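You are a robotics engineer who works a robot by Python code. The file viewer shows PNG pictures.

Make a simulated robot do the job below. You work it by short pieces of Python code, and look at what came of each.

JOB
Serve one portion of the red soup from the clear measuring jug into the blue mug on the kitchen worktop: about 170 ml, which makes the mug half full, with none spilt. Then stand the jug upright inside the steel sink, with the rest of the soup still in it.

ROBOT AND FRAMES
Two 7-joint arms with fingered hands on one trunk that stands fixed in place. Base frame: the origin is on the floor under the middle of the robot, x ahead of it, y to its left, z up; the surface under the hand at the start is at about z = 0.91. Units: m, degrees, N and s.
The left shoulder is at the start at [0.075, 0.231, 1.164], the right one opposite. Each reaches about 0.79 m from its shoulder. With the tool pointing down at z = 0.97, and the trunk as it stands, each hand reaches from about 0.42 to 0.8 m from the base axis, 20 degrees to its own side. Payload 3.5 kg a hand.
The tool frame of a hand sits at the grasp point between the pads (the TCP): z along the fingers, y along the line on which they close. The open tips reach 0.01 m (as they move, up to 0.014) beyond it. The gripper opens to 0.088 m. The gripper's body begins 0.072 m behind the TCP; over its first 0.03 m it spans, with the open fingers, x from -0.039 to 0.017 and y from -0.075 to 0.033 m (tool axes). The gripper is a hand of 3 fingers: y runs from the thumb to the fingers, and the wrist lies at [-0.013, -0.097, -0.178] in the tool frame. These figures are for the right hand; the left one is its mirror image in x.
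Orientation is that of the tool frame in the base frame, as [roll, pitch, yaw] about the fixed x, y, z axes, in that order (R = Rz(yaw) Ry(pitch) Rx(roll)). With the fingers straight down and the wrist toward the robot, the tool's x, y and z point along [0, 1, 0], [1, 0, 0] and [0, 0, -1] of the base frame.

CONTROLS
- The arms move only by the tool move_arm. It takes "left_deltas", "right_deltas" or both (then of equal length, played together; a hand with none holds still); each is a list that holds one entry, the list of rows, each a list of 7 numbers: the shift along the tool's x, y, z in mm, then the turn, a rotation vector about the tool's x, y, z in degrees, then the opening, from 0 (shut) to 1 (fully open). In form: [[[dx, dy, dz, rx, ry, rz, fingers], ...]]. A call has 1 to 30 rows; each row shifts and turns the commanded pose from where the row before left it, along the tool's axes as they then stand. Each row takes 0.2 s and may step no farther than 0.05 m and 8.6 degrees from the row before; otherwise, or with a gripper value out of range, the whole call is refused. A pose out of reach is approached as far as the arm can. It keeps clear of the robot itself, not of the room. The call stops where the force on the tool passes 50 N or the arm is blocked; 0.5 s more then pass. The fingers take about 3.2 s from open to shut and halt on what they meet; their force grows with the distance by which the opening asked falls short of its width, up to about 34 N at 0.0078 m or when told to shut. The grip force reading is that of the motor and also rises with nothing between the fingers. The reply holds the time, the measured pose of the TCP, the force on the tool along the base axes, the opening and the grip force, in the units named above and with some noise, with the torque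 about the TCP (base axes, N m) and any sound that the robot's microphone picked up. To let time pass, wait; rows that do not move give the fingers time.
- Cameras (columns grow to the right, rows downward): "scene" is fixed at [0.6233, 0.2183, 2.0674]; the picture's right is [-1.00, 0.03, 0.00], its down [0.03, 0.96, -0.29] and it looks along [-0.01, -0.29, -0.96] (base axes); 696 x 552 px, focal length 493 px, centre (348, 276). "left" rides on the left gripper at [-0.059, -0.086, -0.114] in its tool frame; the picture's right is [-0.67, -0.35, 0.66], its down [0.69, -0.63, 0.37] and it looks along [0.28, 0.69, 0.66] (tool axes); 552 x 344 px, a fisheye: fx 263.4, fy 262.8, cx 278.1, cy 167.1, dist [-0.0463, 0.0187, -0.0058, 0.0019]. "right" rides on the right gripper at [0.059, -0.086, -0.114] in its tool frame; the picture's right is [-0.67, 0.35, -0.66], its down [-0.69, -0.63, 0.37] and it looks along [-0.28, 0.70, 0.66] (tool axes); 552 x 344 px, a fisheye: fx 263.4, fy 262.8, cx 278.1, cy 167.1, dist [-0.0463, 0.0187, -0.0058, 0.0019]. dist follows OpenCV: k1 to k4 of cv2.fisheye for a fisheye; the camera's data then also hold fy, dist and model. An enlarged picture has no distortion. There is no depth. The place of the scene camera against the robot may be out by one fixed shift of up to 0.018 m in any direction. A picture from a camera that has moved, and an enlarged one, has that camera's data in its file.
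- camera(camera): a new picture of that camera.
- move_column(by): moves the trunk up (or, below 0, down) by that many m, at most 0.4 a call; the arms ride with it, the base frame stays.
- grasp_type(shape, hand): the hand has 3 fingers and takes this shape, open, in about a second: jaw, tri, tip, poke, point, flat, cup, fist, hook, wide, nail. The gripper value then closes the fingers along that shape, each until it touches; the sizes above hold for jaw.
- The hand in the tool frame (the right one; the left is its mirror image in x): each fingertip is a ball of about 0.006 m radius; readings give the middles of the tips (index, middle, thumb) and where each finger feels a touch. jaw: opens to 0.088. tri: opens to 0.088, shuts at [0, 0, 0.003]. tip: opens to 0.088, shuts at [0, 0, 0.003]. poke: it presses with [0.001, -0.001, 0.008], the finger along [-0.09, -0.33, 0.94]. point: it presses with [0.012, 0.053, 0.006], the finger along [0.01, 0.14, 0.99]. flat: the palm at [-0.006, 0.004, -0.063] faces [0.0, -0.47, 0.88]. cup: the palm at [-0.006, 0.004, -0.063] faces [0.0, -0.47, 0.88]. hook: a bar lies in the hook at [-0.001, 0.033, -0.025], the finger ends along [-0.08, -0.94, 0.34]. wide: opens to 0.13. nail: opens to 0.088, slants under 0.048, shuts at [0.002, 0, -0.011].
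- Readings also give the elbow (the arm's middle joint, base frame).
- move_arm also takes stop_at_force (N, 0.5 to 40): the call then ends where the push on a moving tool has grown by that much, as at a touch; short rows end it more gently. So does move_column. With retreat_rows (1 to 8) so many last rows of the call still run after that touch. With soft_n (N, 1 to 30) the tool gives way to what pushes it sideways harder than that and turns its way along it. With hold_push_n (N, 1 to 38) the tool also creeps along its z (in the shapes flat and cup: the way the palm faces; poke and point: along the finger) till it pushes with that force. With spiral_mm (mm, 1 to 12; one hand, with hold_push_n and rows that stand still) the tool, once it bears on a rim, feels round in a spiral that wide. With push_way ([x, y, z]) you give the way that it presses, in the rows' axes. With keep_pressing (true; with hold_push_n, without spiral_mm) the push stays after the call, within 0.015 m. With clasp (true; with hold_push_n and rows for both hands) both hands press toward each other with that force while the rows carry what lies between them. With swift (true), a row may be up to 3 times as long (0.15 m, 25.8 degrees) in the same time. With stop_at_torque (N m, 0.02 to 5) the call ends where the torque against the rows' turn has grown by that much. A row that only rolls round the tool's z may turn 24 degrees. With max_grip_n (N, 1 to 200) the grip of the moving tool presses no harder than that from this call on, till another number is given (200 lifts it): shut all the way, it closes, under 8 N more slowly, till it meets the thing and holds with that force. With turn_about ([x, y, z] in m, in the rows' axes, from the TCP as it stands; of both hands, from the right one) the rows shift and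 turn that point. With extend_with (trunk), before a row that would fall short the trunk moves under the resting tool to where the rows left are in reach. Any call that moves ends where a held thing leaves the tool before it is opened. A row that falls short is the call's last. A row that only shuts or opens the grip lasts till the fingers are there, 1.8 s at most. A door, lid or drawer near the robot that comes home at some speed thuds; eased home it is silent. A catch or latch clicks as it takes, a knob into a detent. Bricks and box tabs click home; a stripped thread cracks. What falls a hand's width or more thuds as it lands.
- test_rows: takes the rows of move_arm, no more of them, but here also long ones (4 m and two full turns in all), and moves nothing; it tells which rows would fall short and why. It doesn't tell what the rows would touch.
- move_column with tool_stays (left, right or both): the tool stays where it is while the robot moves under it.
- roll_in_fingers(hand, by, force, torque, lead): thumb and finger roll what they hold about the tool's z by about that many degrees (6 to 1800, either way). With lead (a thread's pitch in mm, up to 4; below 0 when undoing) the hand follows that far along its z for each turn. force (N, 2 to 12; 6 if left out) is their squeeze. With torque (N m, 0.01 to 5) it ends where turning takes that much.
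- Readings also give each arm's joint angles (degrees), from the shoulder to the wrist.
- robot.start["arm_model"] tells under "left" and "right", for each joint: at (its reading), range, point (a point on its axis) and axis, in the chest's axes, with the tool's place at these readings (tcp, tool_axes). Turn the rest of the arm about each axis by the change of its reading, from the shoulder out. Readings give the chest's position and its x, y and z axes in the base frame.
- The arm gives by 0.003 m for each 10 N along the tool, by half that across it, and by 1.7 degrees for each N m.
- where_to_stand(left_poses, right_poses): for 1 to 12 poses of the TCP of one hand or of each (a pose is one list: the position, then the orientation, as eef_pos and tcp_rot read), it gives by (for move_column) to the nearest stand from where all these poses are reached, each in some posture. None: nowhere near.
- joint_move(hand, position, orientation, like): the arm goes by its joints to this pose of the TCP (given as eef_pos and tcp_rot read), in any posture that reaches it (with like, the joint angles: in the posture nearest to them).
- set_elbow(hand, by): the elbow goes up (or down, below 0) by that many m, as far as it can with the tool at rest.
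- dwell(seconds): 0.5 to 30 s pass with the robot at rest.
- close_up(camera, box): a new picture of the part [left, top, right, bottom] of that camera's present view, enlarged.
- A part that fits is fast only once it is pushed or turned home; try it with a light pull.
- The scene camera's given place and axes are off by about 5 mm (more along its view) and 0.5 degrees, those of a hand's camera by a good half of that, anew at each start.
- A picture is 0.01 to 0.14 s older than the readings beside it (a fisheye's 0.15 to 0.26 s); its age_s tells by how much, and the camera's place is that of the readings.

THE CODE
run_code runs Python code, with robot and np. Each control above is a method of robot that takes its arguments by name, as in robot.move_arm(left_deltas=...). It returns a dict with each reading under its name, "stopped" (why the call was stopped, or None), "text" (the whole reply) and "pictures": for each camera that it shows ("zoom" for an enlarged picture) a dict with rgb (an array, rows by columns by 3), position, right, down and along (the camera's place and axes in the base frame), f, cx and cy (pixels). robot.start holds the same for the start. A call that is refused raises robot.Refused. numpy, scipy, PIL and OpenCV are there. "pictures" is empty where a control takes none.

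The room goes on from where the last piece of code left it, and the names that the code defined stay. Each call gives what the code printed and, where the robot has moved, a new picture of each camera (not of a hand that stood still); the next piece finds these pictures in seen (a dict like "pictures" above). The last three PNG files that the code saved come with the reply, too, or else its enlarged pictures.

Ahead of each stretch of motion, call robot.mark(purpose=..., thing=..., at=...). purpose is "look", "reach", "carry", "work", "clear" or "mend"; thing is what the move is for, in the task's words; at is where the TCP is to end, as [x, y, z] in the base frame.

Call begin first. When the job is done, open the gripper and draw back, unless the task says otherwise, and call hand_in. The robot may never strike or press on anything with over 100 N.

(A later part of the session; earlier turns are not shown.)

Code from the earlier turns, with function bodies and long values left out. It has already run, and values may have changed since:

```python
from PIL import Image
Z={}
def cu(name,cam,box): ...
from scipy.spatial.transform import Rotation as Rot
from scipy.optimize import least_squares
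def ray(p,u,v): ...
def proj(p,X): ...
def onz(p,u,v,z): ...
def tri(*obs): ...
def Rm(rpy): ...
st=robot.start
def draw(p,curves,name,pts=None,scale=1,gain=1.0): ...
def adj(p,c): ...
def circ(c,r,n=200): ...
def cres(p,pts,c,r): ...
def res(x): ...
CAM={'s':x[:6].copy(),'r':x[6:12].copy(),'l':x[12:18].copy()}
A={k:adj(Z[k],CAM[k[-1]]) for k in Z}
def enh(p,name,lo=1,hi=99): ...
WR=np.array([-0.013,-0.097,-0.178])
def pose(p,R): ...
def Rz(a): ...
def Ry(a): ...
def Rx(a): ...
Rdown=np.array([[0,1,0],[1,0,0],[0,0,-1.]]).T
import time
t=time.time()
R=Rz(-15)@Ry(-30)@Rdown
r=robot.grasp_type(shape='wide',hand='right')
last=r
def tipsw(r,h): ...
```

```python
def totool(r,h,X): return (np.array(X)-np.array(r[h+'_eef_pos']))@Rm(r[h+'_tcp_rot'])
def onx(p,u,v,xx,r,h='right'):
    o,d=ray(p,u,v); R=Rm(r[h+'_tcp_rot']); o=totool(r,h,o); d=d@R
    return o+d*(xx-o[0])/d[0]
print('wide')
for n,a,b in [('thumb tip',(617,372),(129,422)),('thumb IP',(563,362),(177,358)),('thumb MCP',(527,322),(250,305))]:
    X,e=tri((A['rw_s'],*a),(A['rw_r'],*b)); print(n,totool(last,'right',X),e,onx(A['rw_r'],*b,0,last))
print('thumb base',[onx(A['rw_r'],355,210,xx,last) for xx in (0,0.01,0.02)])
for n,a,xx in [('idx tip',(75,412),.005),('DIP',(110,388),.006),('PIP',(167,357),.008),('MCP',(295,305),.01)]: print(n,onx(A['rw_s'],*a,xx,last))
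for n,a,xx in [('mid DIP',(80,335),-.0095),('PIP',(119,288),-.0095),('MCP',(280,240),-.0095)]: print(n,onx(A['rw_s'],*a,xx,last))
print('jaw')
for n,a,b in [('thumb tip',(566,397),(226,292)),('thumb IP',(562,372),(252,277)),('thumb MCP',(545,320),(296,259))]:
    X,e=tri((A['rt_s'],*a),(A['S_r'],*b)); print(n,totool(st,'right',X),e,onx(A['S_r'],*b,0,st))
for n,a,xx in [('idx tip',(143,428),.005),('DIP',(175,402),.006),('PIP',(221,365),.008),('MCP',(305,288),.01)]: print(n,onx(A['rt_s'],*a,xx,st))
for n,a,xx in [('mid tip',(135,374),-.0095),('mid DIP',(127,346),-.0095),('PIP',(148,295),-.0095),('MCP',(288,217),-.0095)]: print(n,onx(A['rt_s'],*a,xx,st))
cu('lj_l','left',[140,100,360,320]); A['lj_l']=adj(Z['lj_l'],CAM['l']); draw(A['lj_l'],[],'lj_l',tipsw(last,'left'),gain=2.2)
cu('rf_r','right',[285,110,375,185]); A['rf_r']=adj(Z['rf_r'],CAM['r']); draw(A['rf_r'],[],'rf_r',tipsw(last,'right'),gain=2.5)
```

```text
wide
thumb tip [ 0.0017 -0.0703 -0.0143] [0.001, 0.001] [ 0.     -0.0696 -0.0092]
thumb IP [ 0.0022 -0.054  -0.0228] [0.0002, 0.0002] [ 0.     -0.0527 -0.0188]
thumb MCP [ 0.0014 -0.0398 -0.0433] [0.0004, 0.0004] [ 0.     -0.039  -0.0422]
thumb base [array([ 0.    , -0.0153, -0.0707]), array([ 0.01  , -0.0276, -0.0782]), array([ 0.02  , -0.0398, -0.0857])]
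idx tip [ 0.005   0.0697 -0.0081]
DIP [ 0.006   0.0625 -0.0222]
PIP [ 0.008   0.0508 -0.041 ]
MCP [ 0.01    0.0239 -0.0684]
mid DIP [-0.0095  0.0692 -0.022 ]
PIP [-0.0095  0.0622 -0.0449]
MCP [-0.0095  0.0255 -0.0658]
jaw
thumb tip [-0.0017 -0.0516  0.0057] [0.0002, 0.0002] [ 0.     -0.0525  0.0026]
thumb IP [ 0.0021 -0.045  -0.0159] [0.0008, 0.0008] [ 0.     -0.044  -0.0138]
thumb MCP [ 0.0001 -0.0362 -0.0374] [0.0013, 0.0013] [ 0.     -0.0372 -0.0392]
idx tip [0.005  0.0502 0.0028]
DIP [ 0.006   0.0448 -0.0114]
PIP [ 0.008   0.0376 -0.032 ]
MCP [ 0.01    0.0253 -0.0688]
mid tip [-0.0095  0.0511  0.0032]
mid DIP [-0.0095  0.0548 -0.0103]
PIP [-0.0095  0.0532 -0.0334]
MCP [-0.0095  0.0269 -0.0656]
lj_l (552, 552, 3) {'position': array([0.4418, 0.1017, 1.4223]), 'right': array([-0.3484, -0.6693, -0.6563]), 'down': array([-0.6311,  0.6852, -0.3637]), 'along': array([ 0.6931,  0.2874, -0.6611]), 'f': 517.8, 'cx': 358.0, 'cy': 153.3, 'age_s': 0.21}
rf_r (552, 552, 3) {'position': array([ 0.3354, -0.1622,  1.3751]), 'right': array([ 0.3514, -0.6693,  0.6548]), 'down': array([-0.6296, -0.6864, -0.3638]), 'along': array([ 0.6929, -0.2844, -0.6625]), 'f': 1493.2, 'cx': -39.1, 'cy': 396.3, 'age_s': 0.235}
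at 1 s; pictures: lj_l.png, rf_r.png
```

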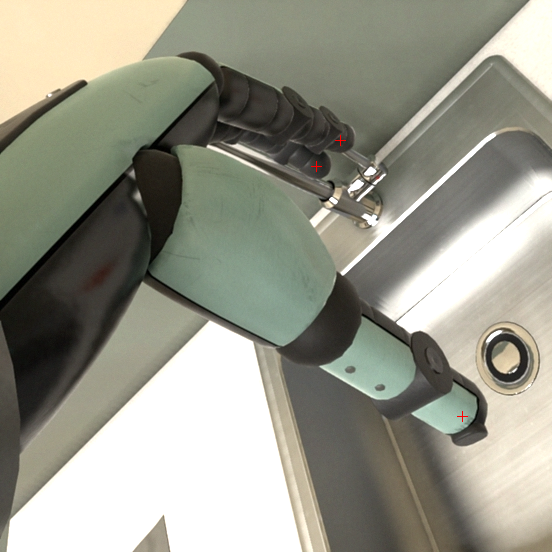

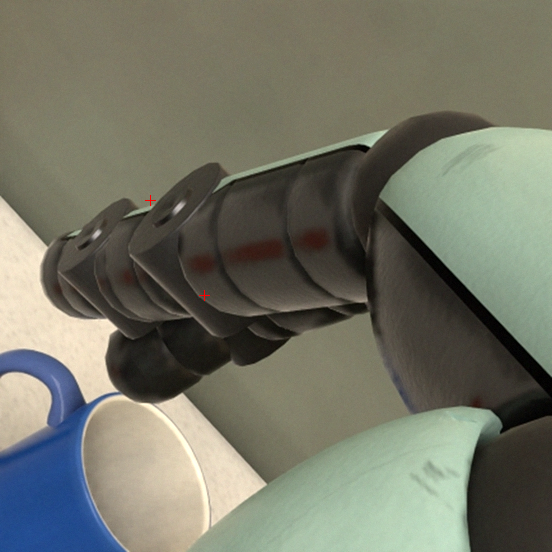

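```python
AM=robot.start['arm_model']
def fk(h,q,chest):
    m=AM[h]; R=np.eye(3); t=np.zeros(3); pts=[]
    for i in range(7):
        p=np.array(m['point'][i]); a=np.array(m['axis'][i]); a=a/np.linalg.norm(a)
        pts.append(R@p+t)
        Ri=Rot.from_rotvec(a*np.radians(q[i]-m['at'][i])).as_matrix()
        t=R@(p-Ri@p)+t; R=R@Ri
    cp,cR=chest
    return cR@(R@np.array(m['tcp'])+t)+cp, cR@R@np.array(m['tool_axes']).T, np.array(pts)@cR.T+cp
def chest(r): return np.array(r['chest position']),np.array(r['chest axes']).T
def ik(h,p,R,ch,q0,w=0.0003):
    rg=np.array(AM[h]['range']); q0=np.clip(q0,rg[:,0]+1.01,rg[:,1]-1.01)
    def f(q):
        pp,RR,_=fk(h,q,ch)
        return np.r_[(pp-p)*10,Rot.from_matrix(RR@R.T).as_rotvec()*2,(q-q0)*w]
    s=least_squares(f,q0,bounds=(rg[:,0]+1,rg[:,1]-1)); e=f(s.x)
    return s.x,np.linalg.norm(e[:3])/10,np.degrees(np.linalg.norm(e[3:6])/2)
print(fk('right',last['right_joint angles'],chest(last)))
def rows_from(p0,R0,path):
    rows=[]
    for p,R,g in path:
        rows.append(list(map(float,R0.T@(p-p0)*1000))+list(map(float,np.degrees(Rot.from_matrix(R0.T@R).as_rotvec())))+[float(g)]); p0,R0=p,R
    return rows
def cur(r,h): return np.array(r[h+'_eef_pos']),Rm(r[h+'_tcp_rot'])
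p0,R0=cur(last,'right')
R=Rz(-15)@Ry(-50)@Rdown
path=[(np.array([xx,-0.38,1.12])-R@WR,R,1) for xx in np.arange(0.58,0.68,0.01)]
print(robot.test_rows(right_deltas=[rows_from(p0,R0,path)])['text'])
```

```text
(array([ 0.4173, -0.2211,  1.2635]), array([[ 0.0012,  1.0001,  0.0008],
       [ 1.    , -0.0012,  0.0012],
       [ 0.0012,  0.0008, -1.0001]]), array([[ 0.0539, -0.1731,  1.1373],
       [ 0.0742, -0.2311,  1.165 ],
       [ 0.1073, -0.3053,  1.2044],
       [ 0.2004, -0.4621,  1.3141],
       [ 0.2497, -0.3993,  1.3674],
       [ 0.3202, -0.234 ,  1.4413],
       [ 0.3534, -0.2339,  1.3973]]))
right hand would fall short: row 1, 2, 3, 4, 5, 6, 7, 8, 9, 10, 11 (row 1: joint 5 at its end (1 is at the shoulder); short by 0.106 m and 13.0 degrees; the last pose is in reach with the trunk moved by -0.1 m; with extend_with the robot looks for a place from which the rows are in reach)
right fingertips at the last pose, as now bent (base frame): [[0.911, -0.423, 1.144], [0.907, -0.436, 1.141], [0.821, -0.405, 1.036]]
at 1 s; pictures: scene
```

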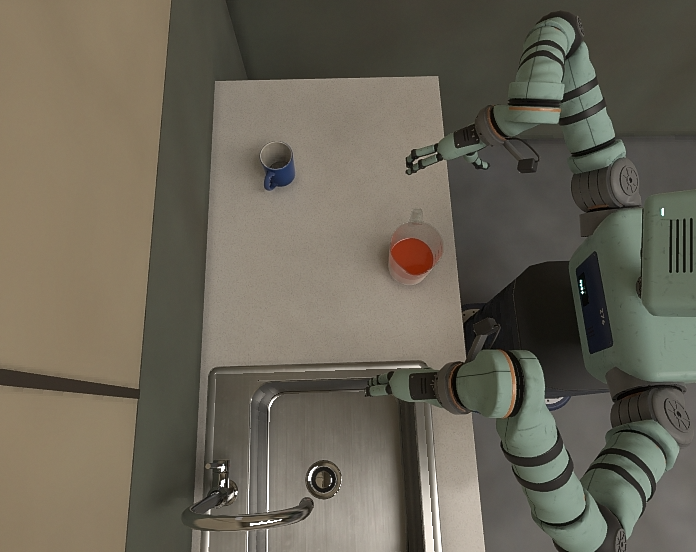

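```python
def rod(a,th):
    K=np.array([[0,-a[2],a[1]],[a[2],0,-a[0]],[-a[1],a[0],0]])
    return np.eye(3)+np.sin(th)[:,None,None]*K+(1-np.cos(th))[:,None,None]*(K@K)
def fkb(h,Q,ch):
    m=AM[h];n=len(Q); R=np.tile(ch[1],(n,1,1)); t=np.tile(ch[0],(n,1)); P=[];Ax=[]
    for i in range(7):
        p=np.array(m['point'][i]); a=np.array(m['axis'][i]); a=a/np.linalg.norm(a)
        P.append(R@p+t); Ax.append(R@a)
        Ri=rod(a,np.radians(Q[:,i]-m['at'][i]))
        t=np.einsum('nij,nj->ni',R,p-Ri@p)+t; R=R@Ri
    return R@np.array(m['tcp'])+t,R@np.array(m['tool_axes']).T,np.stack(P,1),np.stack(Ax,1)
def ikb(h,p,R,ch,Q,it=40):
    Q=Q.copy()
    for k in range(it):
        pp,RR,P,Ax=fkb(h,Q,ch)
        e=np.c_[p-pp,Rot.from_matrix(R@RR.transpose(0,2,1)).as_rotvec()*0.3]
        J=np.concatenate([np.cross(Ax,pp[:,None]-P),Ax*0.3],2).transpose(0,2,1)
        dq=np.degrees((J.transpose(0,2,1)@np.linalg.solve(J@J.transpose(0,2,1)+1e-4*np.eye(6),e[...,None]))[...,0])
        dq*=np.minimum(1,25/np.maximum(1e-9,np.abs(dq).max(1)))[:,None]
        Q=Q+dq
    Q=(Q+180)%360-180
    return Q,np.linalg.norm(e,axis=1),P
rng=np.random.default_rng(0)
def allik(h,p,R,ch,n=400):
    rg=np.array(AM[h]['range']); Q,e,P=ikb(h,p,R,ch,rng.uniform(rg[:,0],rg[:,1],(n,7)))
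    ok=(e<1e-3)&np.all((Q>rg[:,0]+2)&(Q<rg[:,1]-2),1)
    return Q[ok],P[ok]
def chby(by): 
    cp,cR=chest(st); return cp+np.array([-0.48*by,0,by]),Ry(-50*by)@cR
def show(name,p,R,ch,h='right'):
    Q,P=allik(h,p,R,ch); print(name,'tcp',p,'wrist',R@WR+p,len(Q))
    for s in (1,-1):
        k=np.sign(Q[:,5])==s
        if k.any():
            q=Q[k];e=P[k][:,3];o=np.argsort(e[:,2])
            for j in o[np.linspace(0,len(o)-1,3).astype(int)]: print('    ',np.round(q[j]),np.round(e[j],2))
# jug frame: x=spout, y=left, z=up, origin base centre
def graspR2(phi,pitch):
    R=np.array([[0,-1,0],[-1,0,0],[0,0,-1.]]).T
    return np.array([-0.079,0,0.112]),Ry(-pitch)@Rx(-phi)@R
LIP=np.array([0.072,0,0.146]); MUG=np.array([0.768,-0.413,1.002])
def jugpose_lip(lip,yaw,th):
    R=Rz(yaw)@Ry(th); return lip-R@LIP,R
def tcpof(J,G): return J[0]+J[1]@G[0],J[1]@G[1]
J0=(np.array([0.4503,-0.1531,0.907]),Rz(84))
G=graspR2(25,0); print(G[1]@WR)
ch=chby(-0.1)
show('grasp',*tcpof(J0,G),ch)
show('near',*tcpof((np.array([0.70,-0.52,0.95]),Rz(84)),G),ch)
for yaw in (84,110,140):
  for th in (30,55,76): show(f'pour{yaw} {th}',*tcpof(jugpose_lip(MUG+[0,0,0.02+(0.04 if th==30 else 0)],yaw,th),G),ch)
for yaw in (100,140): show(f'sink{yaw}',*tcpof((np.array([0.545,0.23,0.74]),Rz(yaw)),G),ch)
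```

```text
[0.097  0.087  0.1558]
grasp tcp [ 0.442  -0.2317  1.019 ] wrist [ 0.3657 -0.1261  1.1748] 55
     [ 132.   71.  -90.  133. -151.  159.  -64.] [ 0.31 -0.41  1.22]
     [ 142.   70. -102.  133. -136.  142.  -51.] [ 0.3  -0.4   1.24]
     [ 168.   60. -132.  132. -109.  108.  -35.] [ 0.24 -0.34  1.32]
     [ 137.   71.  -96.  133.  161. -150. -113.] [ 0.31 -0.4   1.23]
     [ 154.   67. -116.  133.  147. -126. -132.] [ 0.28 -0.38  1.28]
     [ 167.   61. -131.  132.  141. -109. -145.] [ 0.25 -0.35  1.31]
near tcp [ 0.6917 -0.5986  1.062 ] wrist [ 0.6154 -0.493   1.2178] 200
     [  95.   48.   20.   33.  120.  106. -144.] [ 0.39 -0.37  1.08]
     [ 104.   37.   64.   34.   79.   91. -147.] [ 0.41 -0.33  1.1 ]
     [ 127.   63. -140.   33.  -95.   77. -107.] [ 0.35 -0.39  1.18]
     [  95.   48.   19.   33.    8. -106.  103.] [ 0.39 -0.37  1.08]
     [105.  37.  68.  34. -51. -89.  86.] [ 0.41 -0.33  1.11]
     [ 128.   44.  145.   33. -152.  -64.   91.] [ 0.38 -0.33  1.18]
pour84 30 tcp [ 0.7526 -0.56    1.1081] wrist [ 0.6829 -0.3898  1.1945] 0
pour84 55 tcp [ 0.756  -0.5268  1.1262] wrist [ 0.6887 -0.3355  1.1361] 239
     [  93.   28.   19.   33.   74.   78. -124.] [ 0.42 -0.29  1.04]
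     [ 103.   18.   72.   34.   23.   60. -111.] [ 0.43 -0.24  1.06]
     [ 121.   44. -143.   33. -149.   88.  -93.] [ 0.4  -0.31  1.15]
     [ 93.  29.  18.  33. -60. -79. 100.] [ 0.42 -0.29  1.04]
     [ 93.  41. -25.  33. -14. -93. 112.] [ 0.41 -0.33  1.05]
     [ 119.   45. -135.   33.   76.  -91.  139.] [ 0.4  -0.32  1.14]
pour84 76 tcp [ 0.7607 -0.4821  1.1603] wrist [ 0.6925 -0.2993  1.1039] 237
     [  89.   22.   23.   38.   52.   70. -119.] [ 0.42 -0.26  1.01]
     [  94.   43.  -49.   38.  109.   98. -123.] [ 0.41 -0.33  1.05]
     [120.  18. 143.  38. -91.  70. -78.] [ 0.42 -0.21  1.12]
     [ 89.  23.  19.  38. -85. -72. 100.] [ 0.42 -0.27  1.01]
     [ 90.  38. -27.  38. -34. -91. 109.] [ 0.42 -0.32  1.03]
     [ 121.   41. -144.   38.   68. -100.  145.] [ 0.41 -0.29  1.14]
pour110 30 tcp [ 0.8185 -0.5519  1.1081] wrist [ 0.6814 -0.4295  1.1945] 0
pour110 55 tcp [ 0.8071 -0.5206  1.1262] wrist [ 0.6627 -0.3781  1.1361] 228
     [  86.   31.   20.   45.  110.   51. -134.] [ 0.41 -0.31  1.01]
     [ 101.   16.   76.   46.   66.   23. -132.] [ 0.43 -0.24  1.05]
     [ 125.   52. -145.   46. -153.   57.  -70.] [ 0.38 -0.35  1.17]
     [ 86.  31.  20.  45. -43. -51.  73.] [ 0.41 -0.31  1.01]
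     [ 92.  55. -47.  46.   8. -68. 106.] [ 0.39 -0.39  1.06]
     [ 121.   57. -127.   46.   49.  -62.  135.] [ 0.38 -0.36  1.16]
pour110 76 tcp [ 0.7918 -0.4783  1.1603] wrist [ 0.6503 -0.344   1.1039] 246
     [  78.   25.   21.   58.   91.   40. -123.] [ 0.41 -0.3   0.96]
     [100.   6.  80.  59. -24.  11. -48.] [ 0.42 -0.19  1.03]
     [ 119.   60. -121.   59.  161.   83.  -81.] [ 0.37 -0.38  1.16]
     [ 79.  24.  23.  58. -71. -38.  76.] [ 0.41 -0.29  0.96]
     [100.   6.  80.  59. 160. -11. 139.] [ 0.42 -0.19  1.03]
     [ 126.   55. -138.   59.   38.  -81.  154.] [ 0.37 -0.36  1.18]
pour140 30 tcp [ 0.8812 -0.508   1.1081] wrist [ 0.7012 -0.4706  1.1945] 0
pour140 55 tcp [ 0.8557 -0.4866  1.1262] wrist [ 0.6594 -0.4354  1.1361] 128
     [ 89.  38.  23.  35.   7. -26.  19.] [ 0.41 -0.34  1.03]
     [ 91.  55. -38.  35.  17. -23.  69.] [ 0.39 -0.39  1.06]
     [ 117.   57. -132.   35.   11.  -17.  152.] [ 0.38 -0.37  1.14]
pour140 76 tcp [ 0.8213 -0.4577  1.1603] wrist [ 0.6315 -0.4121  1.1039] 252
     [  74.   37.   14.   58.  162.   15. -150.] [ 0.39 -0.36  0.96]
     [ 77.  60. -32.  58. 135.  30. -85.] [ 0.36 -0.43  1.02]
     [ 127.   61. -145.   58.  150.   55.  -28.] [ 0.36 -0.38  1.18]
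     [ 76.  31.  25.  58.   8. -14.   6.] [ 0.4  -0.33  0.96]
     [ 93.  14.  70.  59.  46. -28. -73.] [ 0.42 -0.24  1.  ]
     [ 120.   66. -126.   59.   -9.  -52.  169.] [ 0.35 -0.41  1.16]
sink100 tcp [0.5587 0.1522 0.852 ] wrist [0.4562 0.2326 1.0078] 82
     [  97.  -20.  -45.   38.  121.  159. -104.] [ 0.34 -0.03  0.99]
     [ 117.  -13.  -92.   39. -152.  129.  -65.] [ 0.35 -0.03  1.06]
     [ 136.  -21. -136.   38.  -83.  101.  -53.] [0.31 0.01 1.1 ]
     [  98.  -20.  -46.   38.   82. -159. -145.] [ 0.34 -0.03  0.99]
     [ 114.  -13.  -85.   39.  115. -134. -150.] [ 0.35 -0.03  1.05]
     [ 129.  -16. -118.   39.  142. -111. -162.] [ 0.33 -0.01  1.09]
sink140 tcp [0.6055 0.1792 0.852 ] wrist [0.4753 0.1749 1.0078] 102
     [  79.  -21.  -25.   58.  122.  117. -121.] [ 0.33 -0.06  0.92]
     [  92.   -5.  -55.   59.  161.  117. -100.] [ 0.38 -0.09  0.97]
     [ 144.  -14. -143.   58.  -71.   52.  -58.] [ 0.31 -0.01  1.15]
     [  79.  -20.  -26.   58.   21. -117.  138.] [ 0.33 -0.06  0.92]
     [ 104.   -0.  -74.   59.   76. -107.  164.] [ 0.4  -0.1   1.02]
     [ 143.  -13. -141.   58.  134.  -53.  151.] [ 0.32 -0.01  1.15]
at 1 s; pictures: none, as the robot has not moved
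```

```python
from scipy.spatial.transform import Slerp
from scipy.interpolate import PchipInterpolator
RG=np.array(AM['right']['range'])
def margin(Q): return np.minimum(Q-RG[:,0],RG[:,1]-Q).min(1)
def dp(poses,chs,n=250,th=22,verbose=True,q0=None):
    L=[];prev=None
    for (p,R),ch in zip(poses,chs):
        Q=rng.uniform(RG[:,0],RG[:,1],(n,7))
        if prev is not None: Q[:n*3//4]=prev[rng.integers(len(prev),size=n*3//4)]+rng.normal(0,12,(n*3//4,7))
        Q,e,P=ikb('right',p,R,ch,Q,it=40 if prev is None else 14)
        ok=(e<2e-3)&(margin(Q)>0)&(P[:,3,2]>0.99)
        if not ok.any(): print('  no ik at',len(L)); return None
        prev=Q[ok]; L.append(prev)
    V=margin(L[0]);B=[]
    if q0 is not None: V=np.where(np.abs(L[0]-q0).max(1)<th,V,-1)
    for i,(a,b) in enumerate(zip(L[:-1],L[1:])):
        D=np.abs(a[:,None]-b[None]).max(2); S=np.where(D<th,V[:,None]-D*0.002,-1); k=S.argmax(0); B.append(k); V=np.minimum(S.max(0),margin(b))
        if V.max()<0: print('  breaks at',i+1,'of',len(L)); return None
    j=V.argmax(); out=[L[-1][j]]
    for i in range(len(B)-1,-1,-1): j=B[i][j]; out.append(L[i][j])
    out=np.array(out[::-1]); print('  margin',round(V.max(),1))
    if verbose: print(np.round(out[np.linspace(0,len(out)-1,4).astype(int)]))
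    return out
def pourpath(G,yaw,n=26):
    # interpolate wrist position, yaw and tilt
    w=lambda J:(lambda p,R:p+R@WR)(*tcpof(J,G))
    w0=w(J0); w1=w(jugpose_lip(MUG+[0,0,0.025],yaw,58)); out=[]
    for s in np.linspace(0,1,n):
        R=Rz(84+(yaw-84)*min(1,s*1.5))@Ry(58*max(0,(s-0.3)/0.7))@G[1]; ww=w0+(w1-w0)*s+[0,0,0.05*np.sin(np.pi*s)]
        out.append((ww-R@WR,R))
    for t in np.arange(61,80,3): out.append(tcpof(jugpose_lip(MUG+[0,0,0.02],yaw,t),G))
    return out
t=time.time()
for phi,yaws in [(35,(70,90,110,150)),(20,(85,150,170,185)),(0,(170,185,200)),(-20,(190,215))]:
    G=graspR2(phi,0)
    for yaw in yaws:
        ps=pourpath(G,yaw); print(phi,yaw); dp(ps,[chby(-0.15*min(1,i/15)) for i in range(len(ps))],n=160,th=28)
print(time.time()-t)
```

```text
35 70
  breaks at 21 of 33
35 90
  breaks at 22 of 33
35 110
  breaks at 24 of 33
35 150
  margin 3.6
[[ 132.   56. -121.  133. -138.  114.  -15.]
 [ 157.   80. -136.  113. -134.   71.  -68.]
 [ 125.   80. -104.   67. -134.   17.  -98.]
 [ 115.   77. -102.   57.  -58.  -34. -165.]]
20 85
  breaks at 27 of 33
20 150
  breaks at 26 of 33
20 170
  no ik at 25
20 185
  no ik at 24
0 170
  breaks at 27 of 33
0 185
  breaks at 23 of 33
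0 200
  no ik at 25
-20 190
  breaks at 27 of 33
-20 215
  breaks at 15 of 33
6.108014106750488
at 1 s; pictures: none, as the robot has not moved
```

```python
def graspHook(beta,w=0.105,hb=np.array([0,0.025,-0.04])):
    # tool x up; beta: angle from tool z to the spout direction, toward the thumb
    R=Rz(-beta)@np.array([[0,0,1],[0,-1,0],[1,0,0.]]).T
    return np.array([-0.095,0,w])-R@hb,R
def graspR1(phi,pitch):
    return np.array([-0.079,0,0.115]),Ry(-pitch)@Rx(-phi)@Rdown
for beta in (-40,-15,10,30):
    G=graspHook(beta); show(f'hook {beta}',*tcpof(J0,G),chby(0))
    for yaw in (10,35,60,85):
        ps=pourpath(G,yaw); print(beta,yaw,ps[-1][0]+ps[-1][1]@WR); dp(ps,[chby(0)]*len(ps),n=160,th=28)
for phi,yaws in [(50,(60,75,90)),(-50,(-90,-105))]:
    G=graspR1(phi,10)
    for yaw in yaws:
        ps=pourpath(G,yaw); print('R1',phi,yaw,ps[-2][0]+ps[-2][1]@WR); dp(ps,[chby(-0.02)]*len(ps),n=160,th=28)
```

```text
hook -40 tcp [ 0.3973 -0.2284  1.012 ] wrist [ 0.4164 -0.4302  0.999 ] 163
     [  29.   12.   35.   99. -135.  146.  156.] [ 0.19 -0.31  0.87]
     [ 18.  57.  -6.  99. -60.  85. 164.] [ 0.14 -0.48  0.97]
     [ 107.   78. -144.   99.   14.   91.   94.] [ 0.25 -0.47  1.23]
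     [  28.   14.   33.   99.  161. -142.   90.] [ 0.19 -0.31  0.87]
     [  59.   87.  -79.  101. -143.  -76.  -14.] [ 0.19 -0.52  1.15]
     [ 106.   79. -143.   99. -113.  -90.  -32.] [ 0.25 -0.47  1.23]
-40 10 [ 0.649  -0.4292  1.3564]
  no ik at 30
-40 35 [ 0.667  -0.4779  1.3564]
  no ik at 24
-40 60 [ 0.7039 -0.5146  1.3564]
  no ik at 17
-40 85 [ 0.7528 -0.5321  1.3564]
  no ik at 13
hook -15 tcp [ 0.4094 -0.212   1.012 ] wrist [ 0.3415 -0.403   0.999 ] 183
     [  26.   -4.   46.  118. -146.  134.  168.] [ 0.17 -0.23  0.85]
     [ 17.  88. -34. 118.  13.  38. 127.] [ 0.11 -0.54  1.11]
     [-60. 141.  19. 112.  52.  81.  78.] [ 0.22 -0.45  1.26]
     [  18.    6.   35.  118.  128. -112.   75.] [ 0.13 -0.28  0.85]
     [  3.  53.   3. 117. 144. -50.  31.] [ 0.07 -0.48  0.95]
     [-60. 141.  19. 112. -82. -81. -55.] [ 0.22 -0.45  1.26]
-15 10 [ 0.6392 -0.3523  1.3375]
  no ik at 32
-15 35 [ 0.6256 -0.4125  1.3375]
  no ik at 31
-15 60 [ 0.6387 -0.4727  1.3375]
  no ik at 23
-15 85 [ 0.676  -0.5217  1.3375]
  no ik at 18
hook 10 tcp [ 0.4274 -0.2022  1.012 ] wrist [ 0.2851 -0.3466  0.999 ] 145
     [   7.   -1.   27.  133. -132.   81. -159.] [ 0.07 -0.25  0.83]
     [  8.  85. -28. 133.  98.  25.  47.] [ 0.09 -0.54  1.1 ]
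     [-64. 136.  27. 128.  87.  74.  51.] [ 0.21 -0.47  1.25]
     [  5.   3.  24. 133.  93. -77.  67.] [ 0.06 -0.27  0.84]
     [ -3.  66.  -9. 132. -16.  -4. 167.] [ 0.05 -0.51  1.01]
     [ 102.   90. -141.  134.  -61.  -66.  -97.] [ 0.2  -0.5   1.22]
10 10 [ 0.6378 -0.2896  1.2882]
  breaks at 20 of 33
10 35 [ 0.5979 -0.3562  1.2882]
  margin 7.5
[[ -3.  64.  -7. 132.  24.  -5. 126.]
 [ 26.  80. -10. 120.  31. -42. 158.]
 [ 71.  83. -48.  92.  65. -71. 132.]
 [ 95.  59. -61.  53.  77. -96. 101.]]
10 60 [ 0.5898 -0.4334  1.2882]
  margin 11.3
[[  -4.   63.   -7.  132. -147.    5.  -68.]
 [  21.   79.   -3.  113. -128.   23.  -77.]
 [  80.   86.  -64.   75. -100.   39. -127.]
 [ 106.   65.  -91.   44. -108.   62. -156.]]
10 85 [ 0.6151 -0.5068  1.2882]
  no ik at 22
hook 30 tcp [ 0.4437 -0.2005  1.012 ] wrist [ 0.2606 -0.2875  0.999 ] 128
     [  -1.   -2.   12.  140. -154.   57. -136.] [ 0.03 -0.23  0.84]
     [  8.  70. -28. 141. 131.  48. -11.] [ 0.09 -0.52  1.02]
     [ 104.   76. -144.  141.   99.   99.   18.] [ 0.26 -0.47  1.22]
     [ -1.  -3.  12. 140.  57. -57.  75.] [ 0.03 -0.23  0.84]
     [ -4.  34.  -4. 140.  19. -36. 123.] [ 0.02 -0.41  0.89]
     [ 100.   80. -138.  142.  -22.  -95. -106.] [ 0.24 -0.48  1.21]
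30 10 [ 0.6431 -0.2577  1.2331]
  margin 2.5
[[  10.   73.  -31.  141.  129.   50.   -8.]
 [  50.   77.  -40.  126.  146.  103.  -43.]
 [  85.   68.  -68.   91.  152.  133.  -88.]
 [  98.   42.  -68.   39.  161.  119. -125.]]
30 35 [ 0.5892 -0.325   1.2331]
  margin 2.8
[[   6.   69.  -26.  141.  133.   47.  -13.]
 [  29.   69.  -13.  127.  160.   76.  -50.]
 [  53.   64.  -21.   96.  160.   95. -100.]
 [  75.   47.  -24.   64.  149.  101. -143.]]
30 60 [ 0.5687 -0.4088  1.2331]
  breaks at 19 of 33
30 85 [ 0.5856 -0.4934  1.2331]
  no ik at 25
R1 50 60 [ 0.6609 -0.3425  1.3002]
  no ik at 28
R1 50 75 [ 0.6463 -0.3726  1.3002]
  no ik at 25
R1 50 90 [ 0.64   -0.4054  1.3002]
  no ik at 23
R1 -50 -90 [ 0.6233 -0.4024  1.2921]
  breaks at 11 of 33
R1 -50 -105 [ 0.631  -0.3653  1.2921]
  breaks at 10 of 33
at 1 s; pictures: none, as the robot has not moved
```

```python
def wind(Q): return Q[:,2]+Q[:,4]+Q[:,6]+2*np.degrees(np.arctan(0.5*np.tan(np.radians(Q[:,5])/2)))
def best(p,R,ch,sel=lambda Q:(Q[:,5]<0)&(Q[:,6]>0),n=300):
    Q,P=allik('right',p,R,ch,n)
    if len(Q)==0: return 'none'
    k=sel(Q)&((P[:,3,2]>0.99)|(P[:,3,0]<0.26))
    if not k.any(): return 'none in branch'
    Q=Q[k];P=P[k];m=margin(Q);j=m.argmax()
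    return f'm={m[j]:.0f} {np.round(Q[j])} el {np.round(P[j,3],2)} wr {np.round(P[j,5],2)} q3 {Q[:,2].min():.0f}..{Q[:,2].max():.0f}'
for phi in (20,30,40):
    G=graspR2(phi,0); print('phi',phi)
    for by in (-0.1,0,0.1,0.2): print('  grasp',by,best(*tcpof(J0,G),chby(by)))
    for yaw in (90,115,140):
        for th in (58,76): print('  pour',yaw,th,best(*tcpof(jugpose_lip(MUG+[0,0,0.02],yaw,th),G),chby(-0.1)))
    for yaw in (110,135,160,185): print('  sink',yaw,best(*tcpof((np.array([0.545,0.23,0.74]),Rz(yaw)),G),chby(-0.1)))
```

```text
phi 20
  grasp -0.1 none in branch
  grasp 0 none in branch
  grasp 0.1 m=8 [  32.  -15.    1.  110.    2. -153.  142.] el [ 0.16 -0.15  0.99] wr [ 0.38 -0.13  1.18] q3 -1..6
  grasp 0.2 m=18 [  25.   -5.   -7.   89.    8. -136.  153.] el [ 0.12 -0.2   1.09] wr [ 0.38 -0.13  1.18] q3 -15..11
  pour 90 58 m=25 [108.  46. -92.  27.  40. -92. 125.] el [ 0.41 -0.32  1.11] wr [ 0.7  -0.33  1.14] q3 -135..144
  pour 90 76 m=34 [ 105.   47.  -88.   36.   23. -101.  129.] el [ 0.41 -0.33  1.1 ] wr [ 0.7  -0.3   1.11] q3 -139..132
  pour 115 58 m=42 [107.  59. -91.  44.  29. -66. 121.] el [ 0.38 -0.38  1.12] wr [ 0.67 -0.37  1.14] q3 -136..143
  pour 115 76 m=55 [ 90.  58. -57.  57.  -6. -75. 116.] el [ 0.38 -0.4   1.06] wr [ 0.65 -0.34  1.11] q3 -143..100
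  pour 140 58 m=39 [106.  61. -90.  41.  15. -29. 115.] el [ 0.37 -0.39  1.11] wr [ 0.66 -0.42  1.14] q3 -135..44
  pour 140 76 m=57 [ 81.  61. -41.  59. -24. -39. 112.] el [ 0.36 -0.43  1.03] wr [ 0.64 -0.4   1.11] q3 -134..-14
  sink 110 none in branch
  sink 135 m=14 [ 132.   -8. -122.   51.  124.  -78.  158.] el [ 0.35 -0.04  1.13] wr [0.48 0.19 1.01] q3 -142..-57
  sink 160 m=24 [114.   1. -92.  53.  86. -78. 135.] el [ 0.39 -0.09  1.07] wr [0.5  0.17 1.01] q3 -142..-57
  sink 185 m=23 [108.  -0. -81.  45.  81. -62.  97.] el [ 0.39 -0.09  1.04] wr [0.53 0.16 1.01] q3 -130..-51
phi 30
  grasp -0.1 none in branch
  grasp 0 m=3 [  43.  -20.   -0.  128.   -5. -161.  134.] el [ 0.22 -0.11  0.91] wr [ 0.35 -0.12  1.17] q3 -0..0
  grasp 0.1 m=13 [  26.  -10.   -7.  115.    2. -146.  147.] el [ 0.14 -0.17  0.98] wr [ 0.35 -0.12  1.17] q3 -11..-0
  grasp 0.2 m=19 [  20.   -4.  -10.   94.   -2. -124.  153.] el [ 0.09 -0.21  1.07] wr [ 0.35 -0.12  1.17] q3 -19..5
  pour 90 58 m=46 [ 96.  56. -60.  48.  17. -94. 124.] el [ 0.39 -0.38  1.08] wr [ 0.67 -0.35  1.13] q3 -141..141
  pour 90 76 m=51 [ 92.  53. -58.  53.  -2. -95. 120.] el [ 0.39 -0.38  1.06] wr [ 0.67 -0.32  1.1 ] q3 -139..132
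  pour 115 58 m=50 [ 99.  64. -74.  52.  16. -59. 121.] el [ 0.36 -0.41  1.1 ] wr [ 0.65 -0.39  1.13] q3 -138..85
  pour 115 76 m=60 [ 79.  58. -37.  62. -19. -60. 110.] el [ 0.37 -0.42  1.02] wr [ 0.64 -0.37  1.1 ] q3 -145..-21
  pour 140 58 m=37 [104.  63. -89.  39.  -4. -17. 133.] el [ 0.37 -0.41  1.11] wr [ 0.65 -0.45  1.13] q3 -124..26
  pour 140 76 m=55 [ 76.  60. -29.  57. -37. -22. 114.] el [ 0.36 -0.43  1.02] wr [ 0.63 -0.43  1.1 ] q3 -111..-13
  sink 110 none in branch
  sink 135 m=2 [ 141.   -9. -132.   63.  119.  -60.  170.] el [ 0.33 -0.03  1.16] wr [0.46 0.17 1.  ] q3 -132..-132
  sink 160 m=29 [102.   6. -76.  64.  65. -82. 142.] el [ 0.41 -0.13  1.02] wr [0.49 0.14 1.  ] q3 -142..-67
  sink 185 m=29 [110.   6. -92.  54.  82. -46. 105.] el [ 0.41 -0.12  1.06] wr [0.54 0.13 1.  ] q3 -140..-62
phi 40
  grasp -0.1 none in branch
  grasp 0 m=8 [  36.  -15.   -8.  133.   -5. -154.  139.] el [ 0.2  -0.14  0.89] wr [ 0.33 -0.12  1.15] q3 -9..-6
  grasp 0.1 m=18 [  21.   -4.  -14.  119.    0. -139.  154.] el [ 0.12 -0.2   0.96] wr [ 0.33 -0.12  1.15] q3 -18..-4
  grasp 0.2 m=18 [  15.   -4.  -13.   97.  -12. -113.  154.] el [ 0.07 -0.21  1.06] wr [ 0.33 -0.12  1.15] q3 -23..-0
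  pour 90 58 m=57 [ 81.  54. -31.  59.  -4. -83. 114.] el [ 0.38 -0.4   1.02] wr [ 0.64 -0.36  1.12] q3 -144..144
  pour 90 76 m=61 [ 79.  53. -34.  63. -20. -80. 111.] el [ 0.38 -0.4   1.01] wr [ 0.64 -0.33  1.1 ] q3 -145..108
  pour 115 58 m=54 [ 87.  66. -54.  56.   4. -48. 118.] el [ 0.35 -0.43  1.06] wr [ 0.63 -0.42  1.12] q3 -144..62
  pour 115 76 m=63 [ 73.  58. -26.  65. -27. -46. 108.] el [ 0.35 -0.43  1.  ] wr [ 0.62 -0.39  1.1 ] q3 -130..-23
  pour 140 58 none in branch
  pour 140 76 m=15 [ 74.  57. -19.  51. -90.  -6. 157.] el [ 0.36 -0.42  1.01] wr [ 0.63 -0.46  1.1 ] q3 -50..-11
  sink 110 none in branch
  sink 135 none in branch
  sink 160 m=24 [ 95.   9. -72.  72.  52. -78. 148.] el [ 0.41 -0.16  0.99] wr [0.49 0.12 0.98] q3 -116..-72
  sink 185 m=33 [108.  10. -93.  60.  71. -35. 114.] el [ 0.41 -0.14  1.05] wr [0.54 0.1  0.98] q3 -139..-74
at 1 s; pictures: none, as the robot has not moved
```

```python
selm=lambda Q:(wind(Q)<-120)
for phi,pit in ((25,0),(35,0),(35,15),(45,0)):
    G=graspR2(phi,pit); print('phi',phi,pit)
    print('  grasp',best(*tcpof(J0,G),chby(-0.1),selm))
    for yaw in (60,80,120,140,155,170):
        for th in (58,76): print('  pour',yaw,th,best(*tcpof(jugpose_lip(MUG+[0,0,0.02],yaw,th),G),chby(-0.15),selm))
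```

```text
phi 25 0
  grasp m=11 [ 153.   68. -114.  133. -124.  128.  -43.] el [ 0.28 -0.38  1.27] wr [ 0.37 -0.13  1.17] q3 -131..-89
  pour 60 58 none
  pour 60 76 none
  pour 80 58 m=5 [ 132.   48. -142.   42. -159.   99. -100.] el [ 0.41 -0.32  1.14] wr [ 0.7  -0.32  1.13] q3 -142..-140
  pour 80 76 none in branch
  pour 120 58 none in branch
  pour 120 76 none in branch
  pour 140 58 none in branch
  pour 140 76 none in branch
  pour 155 58 m=33 [ 115.   65. -100.   35. -126.   -2. -108.] el [ 0.39 -0.4   1.09] wr [ 0.66 -0.46  1.13] q3 -111..-68
  pour 155 76 m=6 [ 134.   68. -141.   57.  -33.  -42. -161.] el [ 0.35 -0.41  1.14] wr [ 0.64 -0.45  1.1 ] q3 -143..-131
  pour 170 58 none
  pour 170 76 m=42 [ 108.   71.  -88.   44. -106.  -28. -124.] el [ 0.37 -0.43  1.07] wr [ 0.65 -0.48  1.1 ] q3 -143..-50
phi 35 0
  grasp m=6 [ 163.   63. -125.  138.  136. -115. -129.] el [ 0.26 -0.36  1.3 ] wr [ 0.34 -0.12  1.16] q3 -132..-92
  pour 60 58 none in branch
  pour 60 76 none in branch
  pour 80 58 none in branch
  pour 80 76 none in branch
  pour 120 58 none in branch
  pour 120 76 none in branch
  pour 140 58 m=11 [  89.   60.  -25.   45. -153.   22. -145.] el [ 0.39 -0.42  1.01] wr [ 0.65 -0.46  1.12] q3 -141..-10
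  pour 140 76 m=3 [ 137.   69. -144.   62.  -20.  -47. -169.] el [ 0.35 -0.41  1.15] wr [ 0.63 -0.44  1.1 ] q3 -144..-144
  pour 155 58 m=15 [ 113.   58. -109.   17. -136.  -25.  -69.] el [ 0.41 -0.37  1.07] wr [ 0.67 -0.49  1.12] q3 -139..-91
  pour 155 76 m=35 [  92.   71.  -52.   49. -122.  -13. -137.] el [ 0.36 -0.45  1.03] wr [ 0.64 -0.48  1.1 ] q3 -142..-39
  pour 170 58 none
  pour 170 76 m=14 [ 107.   59.  -90.   16. -123.  -49.  -86.] el [ 0.41 -0.38  1.05] wr [ 0.66 -0.51  1.1 ] q3 -143..-56
phi 35 15
  grasp m=4 [ 162.   76. -123.  140.  131. -108. -133.] el [ 0.24 -0.41  1.28] wr [ 0.34 -0.16  1.18] q3 -130..-64
  pour 60 58 m=4 [ 131.   46. -136.   34. -160.  117. -105.] el [ 0.41 -0.3   1.14] wr [ 0.7  -0.31  1.17] q3 -136..-134
  pour 60 76 none in branch
  pour 80 58 m=6 [ 139.   55. -141.   52. -150.   91.  -88.] el [ 0.38 -0.34  1.17] wr [ 0.67 -0.34  1.17] q3 -141..-128
  pour 80 76 none in branch
  pour 120 58 m=19 [ 134.   68. -128.   52. -143.   38.  -81.] el [ 0.36 -0.4   1.15] wr [ 0.64 -0.42  1.17] q3 -143..-78
  pour 120 76 none in branch
  pour 140 58 m=33 [ 119.   67.  -99.   35.  -95.   18. -138.] el [ 0.38 -0.4   1.11] wr [ 0.65 -0.46  1.17] q3 -137..-11
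  pour 140 76 none in branch
  pour 155 58 none
  pour 155 76 m=48 [ 115.   75.  -93.   50. -115.   -7. -118.] el [ 0.35 -0.44  1.1 ] wr [ 0.63 -0.47  1.14] q3 -142..-80
  pour 170 58 none
  pour 170 76 m=17 [ 114.   62. -103.   19. -138.  -43.  -62.] el [ 0.4  -0.39  1.08] wr [ 0.65 -0.51  1.14] q3 -143..-81
phi 45 0
  grasp none in branch
  pour 60 58 none in branch
  pour 60 76 none in branch
  pour 80 58 none in branch
  pour 80 76 none in branch
  pour 120 58 none in branch
  pour 120 76 none in branch
  pour 140 58 m=37 [ 109.   70.  -91.   39.  -96.   -8. -131.] el [ 0.37 -0.43  1.07] wr [ 0.65 -0.49  1.11] q3 -134..-69
  pour 140 76 m=19 [ 126.   74. -127.   56.  -47.  -41. -153.] el [ 0.35 -0.43  1.12] wr [ 0.63 -0.47  1.09] q3 -127..-89
  pour 155 58 none
  pour 155 76 m=33 [ 106.   69.  -88.   35. -112.  -37. -106.] el [ 0.38 -0.42  1.06] wr [ 0.65 -0.51  1.09] q3 -138..-45
  pour 170 58 none
  pour 170 76 none
at 1 s; pictures: none, as the robot has not moved
```

```python
def wts(w,dirn):
    # hand axis 45 deg below the arm's direction
    el=np.degrees(np.arctan2(dirn[2],dirn[0])); R=Ry(-(el+53-40))@Rdown
    return robot.where_to_stand(right_poses=[pose(w-R@WR,R)])['by']
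c=np.array([0.075,-0.26,1.164]); data={}
for el in (-50,-30,-10,10,30,50,70,90,110):
    d=np.array([np.cos(np.radians(el)),0,np.sin(np.radians(el))]); seq=[]
    rr=0.50; b=wts(c+d*rr,d)
    while b is not None and rr<0.9:
        lo,hi=rr,0.92
        for i in range(7):
            m=(lo+hi)/2
            if wts(c+d*m,d)==b: lo=m
            else: hi=m
        seq.append((b,round(lo,3))); data.setdefault(b,[]).append(c+d*lo); rr=hi; b=wts(c+d*rr,d)
    print(el,seq)
for b,P in sorted(data.items()):
    P=np.array(P)[:,[0,2]]
    if len(P)>2:
        s=least_squares(lambda x:np.linalg.norm(P-x[:2],axis=1)-x[2],[0.07,1.16+b,0.57]); print(b,len(P),s.x,np.abs(s.fun).max())
```

```text
-50 [(-0.1, 0.592), (-0.2, 0.813)]
-30 [(-0.1, 0.566), (-0.2, 0.747)]
-10 [(-0.1, 0.526), (-0.2, 0.652)]
10 [(-0.1, 0.569)]
30 [(0.1, 0.507), (0.2, 0.584)]
50 [(0.1, 0.526), (0.2, 0.664)]
70 [(0.1, 0.559), (0.2, 0.73)]
90 [(0.1, 0.582), (0.2, 0.768)]
110 [(0.1, 0.585), (0.2, 0.749)]
-0.2 3 [0.1709 0.9092 0.5639] 1.3711254354120683e-13
-0.1 4 [-0.4549  1.2937  1.0857] 0.0145171450204169
0.1 5 [0.037  1.2364 0.5068] 0.005815761906146855
0.2 5 [0.0548 1.401  0.526 ] 0.005739914170625027
at 1 s; pictures: scene
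```

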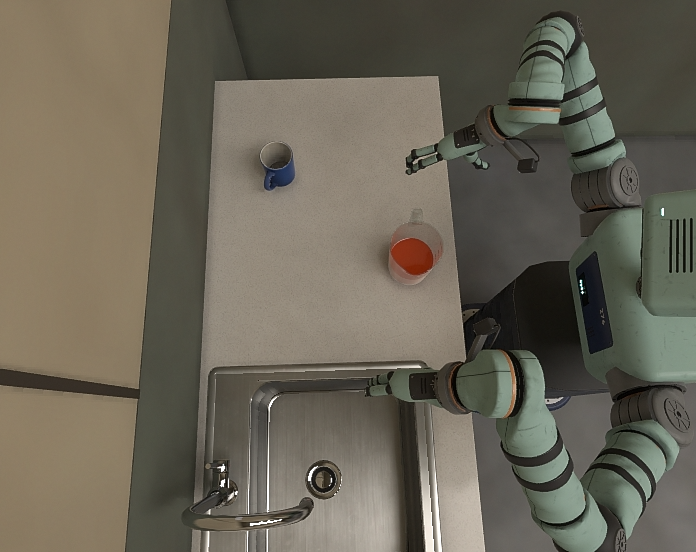

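```python
def chby(by):
    cp,cR=chest(st)
    if by>0: s=min(1,by/0.12); return cp+np.array([-0.04*s,0,by]),Ry(-8*s)@cR
    return cp+np.array([-0.45*by,0,1.1*by]),Ry(-90*by)@cR
for phi in (25,30,35):
    G=graspR2(phi,0); print('phi',phi)
    for by in (0.1,0.15,0.2):
        p,R=tcpof(J0,G)
        print('  grasp',by,best(p,R,chby(by),n=800))
        print('    pre',by,best(p-0.06*R[:,2],R,chby(by),n=800))
        print('    lift',by,best(p+[0,0,0.02],R,chby(by),n=800))
    for by in (-0.06,-0.1):
        for yaw in (105,125):
            for th in (55,76): print('  pour',by,yaw,th,best(*tcpof(jugpose_lip(MUG+[0,0,0.02],yaw,th),G),chby(by)))
        for yaw in (150,165): print('  sink',by,yaw,best(*tcpof((np.array([0.545,0.21,0.74]),Rz(yaw)),G),chby(by)))
```

```text
phi 25
  grasp 0.1 m=10 [  25.  -12.   -6.  116.    6. -154.  148.] el [ 0.16 -0.16  0.98] wr [ 0.37 -0.13  1.17] q3 -7..-0
    pre 0.1 m=4 [  30.  -19.   -3.  123.   -0. -160.  140.] el [ 0.17 -0.13  1.  ] wr [ 0.34 -0.12  1.23] q3 -3..-2
    lift 0.1 m=9 [  28.  -14.   -4.  117.    3. -155.  145.] el [ 0.17 -0.15  0.99] wr [ 0.37 -0.13  1.19] q3 -5..0
  grasp 0.15 m=16 [  19.   -7.  -10.  110.    9. -148.  154.] el [ 0.14 -0.19  1.02] wr [ 0.37 -0.13  1.17] q3 -14..-1
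    pre 0.15 m=9 [  21.  -14.   -8.  119.    4. -155.  147.] el [ 0.14 -0.15  1.03] wr [ 0.34 -0.12  1.23] q3 -9..-5
    lift 0.15 m=14 [  21.   -9.   -8.  112.    8. -150.  152.] el [ 0.14 -0.18  1.02] wr [ 0.37 -0.13  1.19] q3 -12..-0
  grasp 0.2 m=18 [  15.   -5.  -12.  105.    3. -136.  153.] el [ 0.11 -0.2   1.06] wr [ 0.37 -0.13  1.17] q3 -18..-1
    pre 0.2 m=14 [  15.   -9.  -12.  116.    7. -149.  153.] el [ 0.12 -0.18  1.06] wr [ 0.34 -0.12  1.23] q3 -15..-5
    lift 0.2 m=18 [  16.   -5.  -12.  108.    7. -141.  154.] el [ 0.12 -0.2   1.06] wr [ 0.37 -0.13  1.19] q3 -17..-1
  pour -0.06 105 55 m=30 [104.  51. -88.  32.  28. -68. 124.] el [ 0.38 -0.35  1.12] wr [ 0.67 -0.37  1.14] q3 -140..135
  pour -0.06 105 76 m=45 [ 94.  53. -68.  47.  -2. -81. 127.] el [ 0.37 -0.37  1.09] wr [ 0.66 -0.33  1.1 ] q3 -141..136
  pour -0.06 125 55 m=29 [ 104.   24.   94.   31. -112.   -5.   48.] el [ 0.4  -0.28  1.1 ] wr [ 0.66 -0.41  1.14] q3 -142..139
  pour -0.06 125 76 m=51 [ 84.  57. -48.  53. -24. -52. 121.] el [ 0.35 -0.4   1.06] wr [ 0.64 -0.38  1.1 ] q3 -143..58
  sink -0.06 150 m=25 [ 96.   2. -70.  58.  62. -93. 145.] el [ 0.38 -0.12  1.02] wr [0.49 0.14 1.01] q3 -138..-58
  sink -0.06 165 m=28 [108.   5. -91.  55.  75. -66. 131.] el [ 0.39 -0.12  1.08] wr [0.51 0.13 1.01] q3 -141..-61
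  pour -0.1 105 55 m=40 [ 109.   18.   81.   42. -123.  -28.   76.] el [ 0.43 -0.23  1.06] wr [ 0.67 -0.37  1.14] q3 -144..144
  pour -0.1 105 76 m=53 [ 97.  59. -60.  55.  -3. -81. 118.] el [ 0.38 -0.39  1.06] wr [ 0.66 -0.33  1.1 ] q3 -143..132
  pour -0.1 125 55 m=39 [109.  22.  84.  41. -55. -14.   2.] el [ 0.42 -0.26  1.06] wr [ 0.66 -0.41  1.14] q3 -143..84
  pour -0.1 125 76 m=58 [ 89.  63. -48.  60. -15. -54. 113.] el [ 0.36 -0.42  1.04] wr [ 0.64 -0.38  1.1 ] q3 -142..-23
  sink -0.1 150 m=22 [ 101.    6.  -66.   66.   67. -104.  150.] el [ 0.4  -0.13  0.99] wr [0.49 0.14 1.01] q3 -139..-66
  sink -0.1 165 m=34 [116.  11. -89.  64.  79. -72. 135.] el [ 0.41 -0.13  1.06] wr [0.51 0.13 1.01] q3 -143..-66
phi 30
  grasp 0.1 m=13 [  22.  -10.   -9.  118.    4. -149.  150.] el [ 0.15 -0.18  0.97] wr [ 0.35 -0.12  1.17] q3 -12..-3
    pre 0.1 m=6 [  26.  -17.   -8.  126.   -0. -157.  142.] el [ 0.15 -0.14  0.99] wr [ 0.32 -0.12  1.22] q3 -8..-6
    lift 0.1 m=11 [  25.  -12.   -7.  119.    3. -151.  147.] el [ 0.16 -0.16  0.98] wr [ 0.35 -0.12  1.19] q3 -9..-2
  grasp 0.15 m=17 [  16.   -6.  -12.  112.    3. -140.  152.] el [ 0.12 -0.2   1.01] wr [ 0.35 -0.12  1.17] q3 -17..-3
    pre 0.15 m=12 [  17.  -11.  -12.  122.    3. -151.  150.] el [ 0.12 -0.17  1.02] wr [ 0.32 -0.12  1.22] q3 -14..-7
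    lift 0.15 m=17 [  19.   -6.  -12.  114.    7. -146.  155.] el [ 0.13 -0.2   1.02] wr [ 0.35 -0.12  1.19] q3 -16..-3
  grasp 0.2 m=19 [  12.   -4.  -14.  107.   -2. -130.  153.] el [ 0.1  -0.21  1.05] wr [ 0.35 -0.12  1.17] q3 -21..-2
    pre 0.2 m=17 [  12.   -6.  -16.  119.    5. -145.  155.] el [ 0.1  -0.2   1.05] wr [ 0.32 -0.12  1.22] q3 -19..-8
    lift 0.2 m=18 [  14.   -4.  -14.  109.    1. -135.  154.] el [ 0.11 -0.21  1.06] wr [ 0.35 -0.12  1.19] q3 -20..-3
  pour -0.06 105 55 m=38 [101.  56. -83.  40.  24. -67. 128.] el [ 0.37 -0.38  1.12] wr [ 0.66 -0.38  1.13] q3 -132..144
  pour -0.06 105 76 m=49 [ 86.  53. -51.  51. -16. -73. 121.] el [ 0.36 -0.39  1.07] wr [ 0.65 -0.35  1.1 ] q3 -144..106
  pour -0.06 125 55 m=32 [102.  57. -90.  34.  14. -34. 126.] el [ 0.37 -0.38  1.12] wr [ 0.65 -0.42  1.13] q3 -143..75
  pour -0.06 125 76 m=52 [ 79.  56. -39.  54. -32. -44. 120.] el [ 0.35 -0.41  1.05] wr [ 0.63 -0.39  1.1 ] q3 -121..46
  sink -0.06 150 m=25 [ 89.   2. -62.  63.  51. -94. 145.] el [ 0.38 -0.14  0.99] wr [0.48 0.13 1.  ] q3 -138..-62
  sink -0.06 165 m=31 [105.   8. -88.  60.  67. -64. 136.] el [ 0.39 -0.14  1.07] wr [0.5  0.12 1.  ] q3 -140..-60
  pour -0.1 105 55 m=46 [110.  63. -85.  48.  29. -71. 124.] el [ 0.37 -0.4   1.1 ] wr [ 0.66 -0.38  1.13] q3 -134..136
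  pour -0.1 105 76 m=57 [ 92.  60. -50.  59.  -9. -75. 115.] el [ 0.37 -0.4   1.04] wr [ 0.65 -0.35  1.1 ] q3 -140..89
  pour -0.1 125 55 m=41 [111.  65. -90.  43.  21. -39. 119.] el [ 0.36 -0.4   1.11] wr [ 0.65 -0.42  1.13] q3 -141..66
  pour -0.1 125 76 m=58 [ 84.  62. -38.  60. -21. -46. 110.] el [ 0.36 -0.42  1.02] wr [ 0.63 -0.39  1.1 ] q3 -140..-23
  sink -0.1 150 m=17 [ 101.    9.  -69.   71.   65. -100.  155.] el [ 0.41 -0.15  0.99] wr [0.48 0.13 1.  ] q3 -128..-69
  sink -0.1 165 m=35 [107.  12. -77.  69.  67. -77. 137.] el [ 0.42 -0.15  1.02] wr [0.5  0.12 1.  ] q3 -138..-68
phi 35
  grasp 0.1 m=16 [  20.   -7.  -13.  120.    3. -145.  152.] el [ 0.14 -0.19  0.96] wr [ 0.34 -0.12  1.16] q3 -16..-6
    pre 0.1 m=10 [  22.  -13.  -13.  129.    0. -154.  146.] el [ 0.14 -0.16  0.97] wr [ 0.31 -0.12  1.21] q3 -14..-10
    lift 0.1 m=15 [  22.   -8.  -11.  121.    4. -149.  151.] el [ 0.15 -0.18  0.97] wr [ 0.34 -0.12  1.18] q3 -14..-4
  grasp 0.15 m=18 [  14.   -4.  -15.  114.   -0. -135.  154.] el [ 0.11 -0.21  1.01] wr [ 0.34 -0.12  1.16] q3 -20..-6
    pre 0.15 m=15 [  14.   -7.  -17.  125.    3. -149.  154.] el [ 0.11 -0.19  1.01] wr [ 0.31 -0.12  1.21] q3 -19..-11
    lift 0.15 m=18 [  16.   -5.  -14.  116.    2. -139.  154.] el [ 0.12 -0.2   1.01] wr [ 0.34 -0.12  1.18] q3 -19..-5
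  grasp 0.2 m=19 [   9.   -4.  -16.  108.   -8. -122.  152.] el [ 0.09 -0.21  1.05] wr [ 0.34 -0.12  1.16] q3 -23..-4
    pre 0.2 m=18 [   8.   -5.  -19.  121.   -2. -137.  154.] el [ 0.08 -0.2   1.05] wr [ 0.31 -0.12  1.21] q3 -22..-11
    lift 0.2 m=19 [  11.   -4.  -16.  111.   -5. -127.  153.] el [ 0.1  -0.21  1.05] wr [ 0.34 -0.12  1.18] q3 -22..-5
  pour -0.06 105 55 m=43 [ 96.  59. -74.  45.  16. -64. 128.] el [ 0.36 -0.4   1.11] wr [ 0.65 -0.39  1.13] q3 -136..143
  pour -0.06 105 76 m=53 [ 80.  53. -40.  55. -24. -66. 118.] el [ 0.36 -0.4   1.05] wr [ 0.64 -0.36  1.1 ] q3 -118..62
  pour -0.06 125 55 m=33 [101.  59. -89.  35.   6. -30. 133.] el [ 0.36 -0.39  1.12] wr [ 0.64 -0.43  1.13] q3 -140..52
  pour -0.06 125 76 m=52 [ 76.  54. -28.  54. -41. -35. 119.] el [ 0.35 -0.41  1.03] wr [ 0.63 -0.41  1.1 ] q3 -121..2
  sink -0.06 150 m=21 [ 89.   6. -66.  67.  49. -90. 151.] el [ 0.38 -0.15  0.99] wr [0.47 0.12 0.99] q3 -117..-66
  sink -0.06 165 m=33 [100.  10. -83.  64.  58. -63. 139.] el [ 0.39 -0.16  1.05] wr [0.5  0.11 0.99] q3 -141..-66
  pour -0.1 105 55 m=50 [ 99.  64. -64.  52.  17. -68. 120.] el [ 0.36 -0.41  1.07] wr [ 0.65 -0.39  1.13] q3 -141..123
  pour -0.1 105 76 m=60 [ 86.  59. -39.  62. -16. -68. 111.] el [ 0.37 -0.41  1.02] wr [ 0.64 -0.36  1.1 ] q3 -141..75
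  pour -0.1 125 55 m=43 [110.  67. -90.  45.  16. -34. 124.] el [ 0.36 -0.41  1.1 ] wr [ 0.64 -0.43  1.13] q3 -140..48
  pour -0.1 125 76 m=59 [ 82.  62. -34.  61. -25. -39. 112.] el [ 0.35 -0.43  1.01] wr [ 0.63 -0.41  1.1 ] q3 -125..-20
  sink -0.1 150 m=11 [104.  12. -76.  75.  64. -93. 161.] el [ 0.42 -0.16  1.01] wr [0.47 0.12 0.99] q3 -98..-76
  sink -0.1 165 m=35 [100.  13. -70.  72.  58. -78. 137.] el [ 0.42 -0.17  0.99] wr [0.5  0.11 0.99] q3 -139..-70
at 1 s; pictures: none, as the robot has not moved
```

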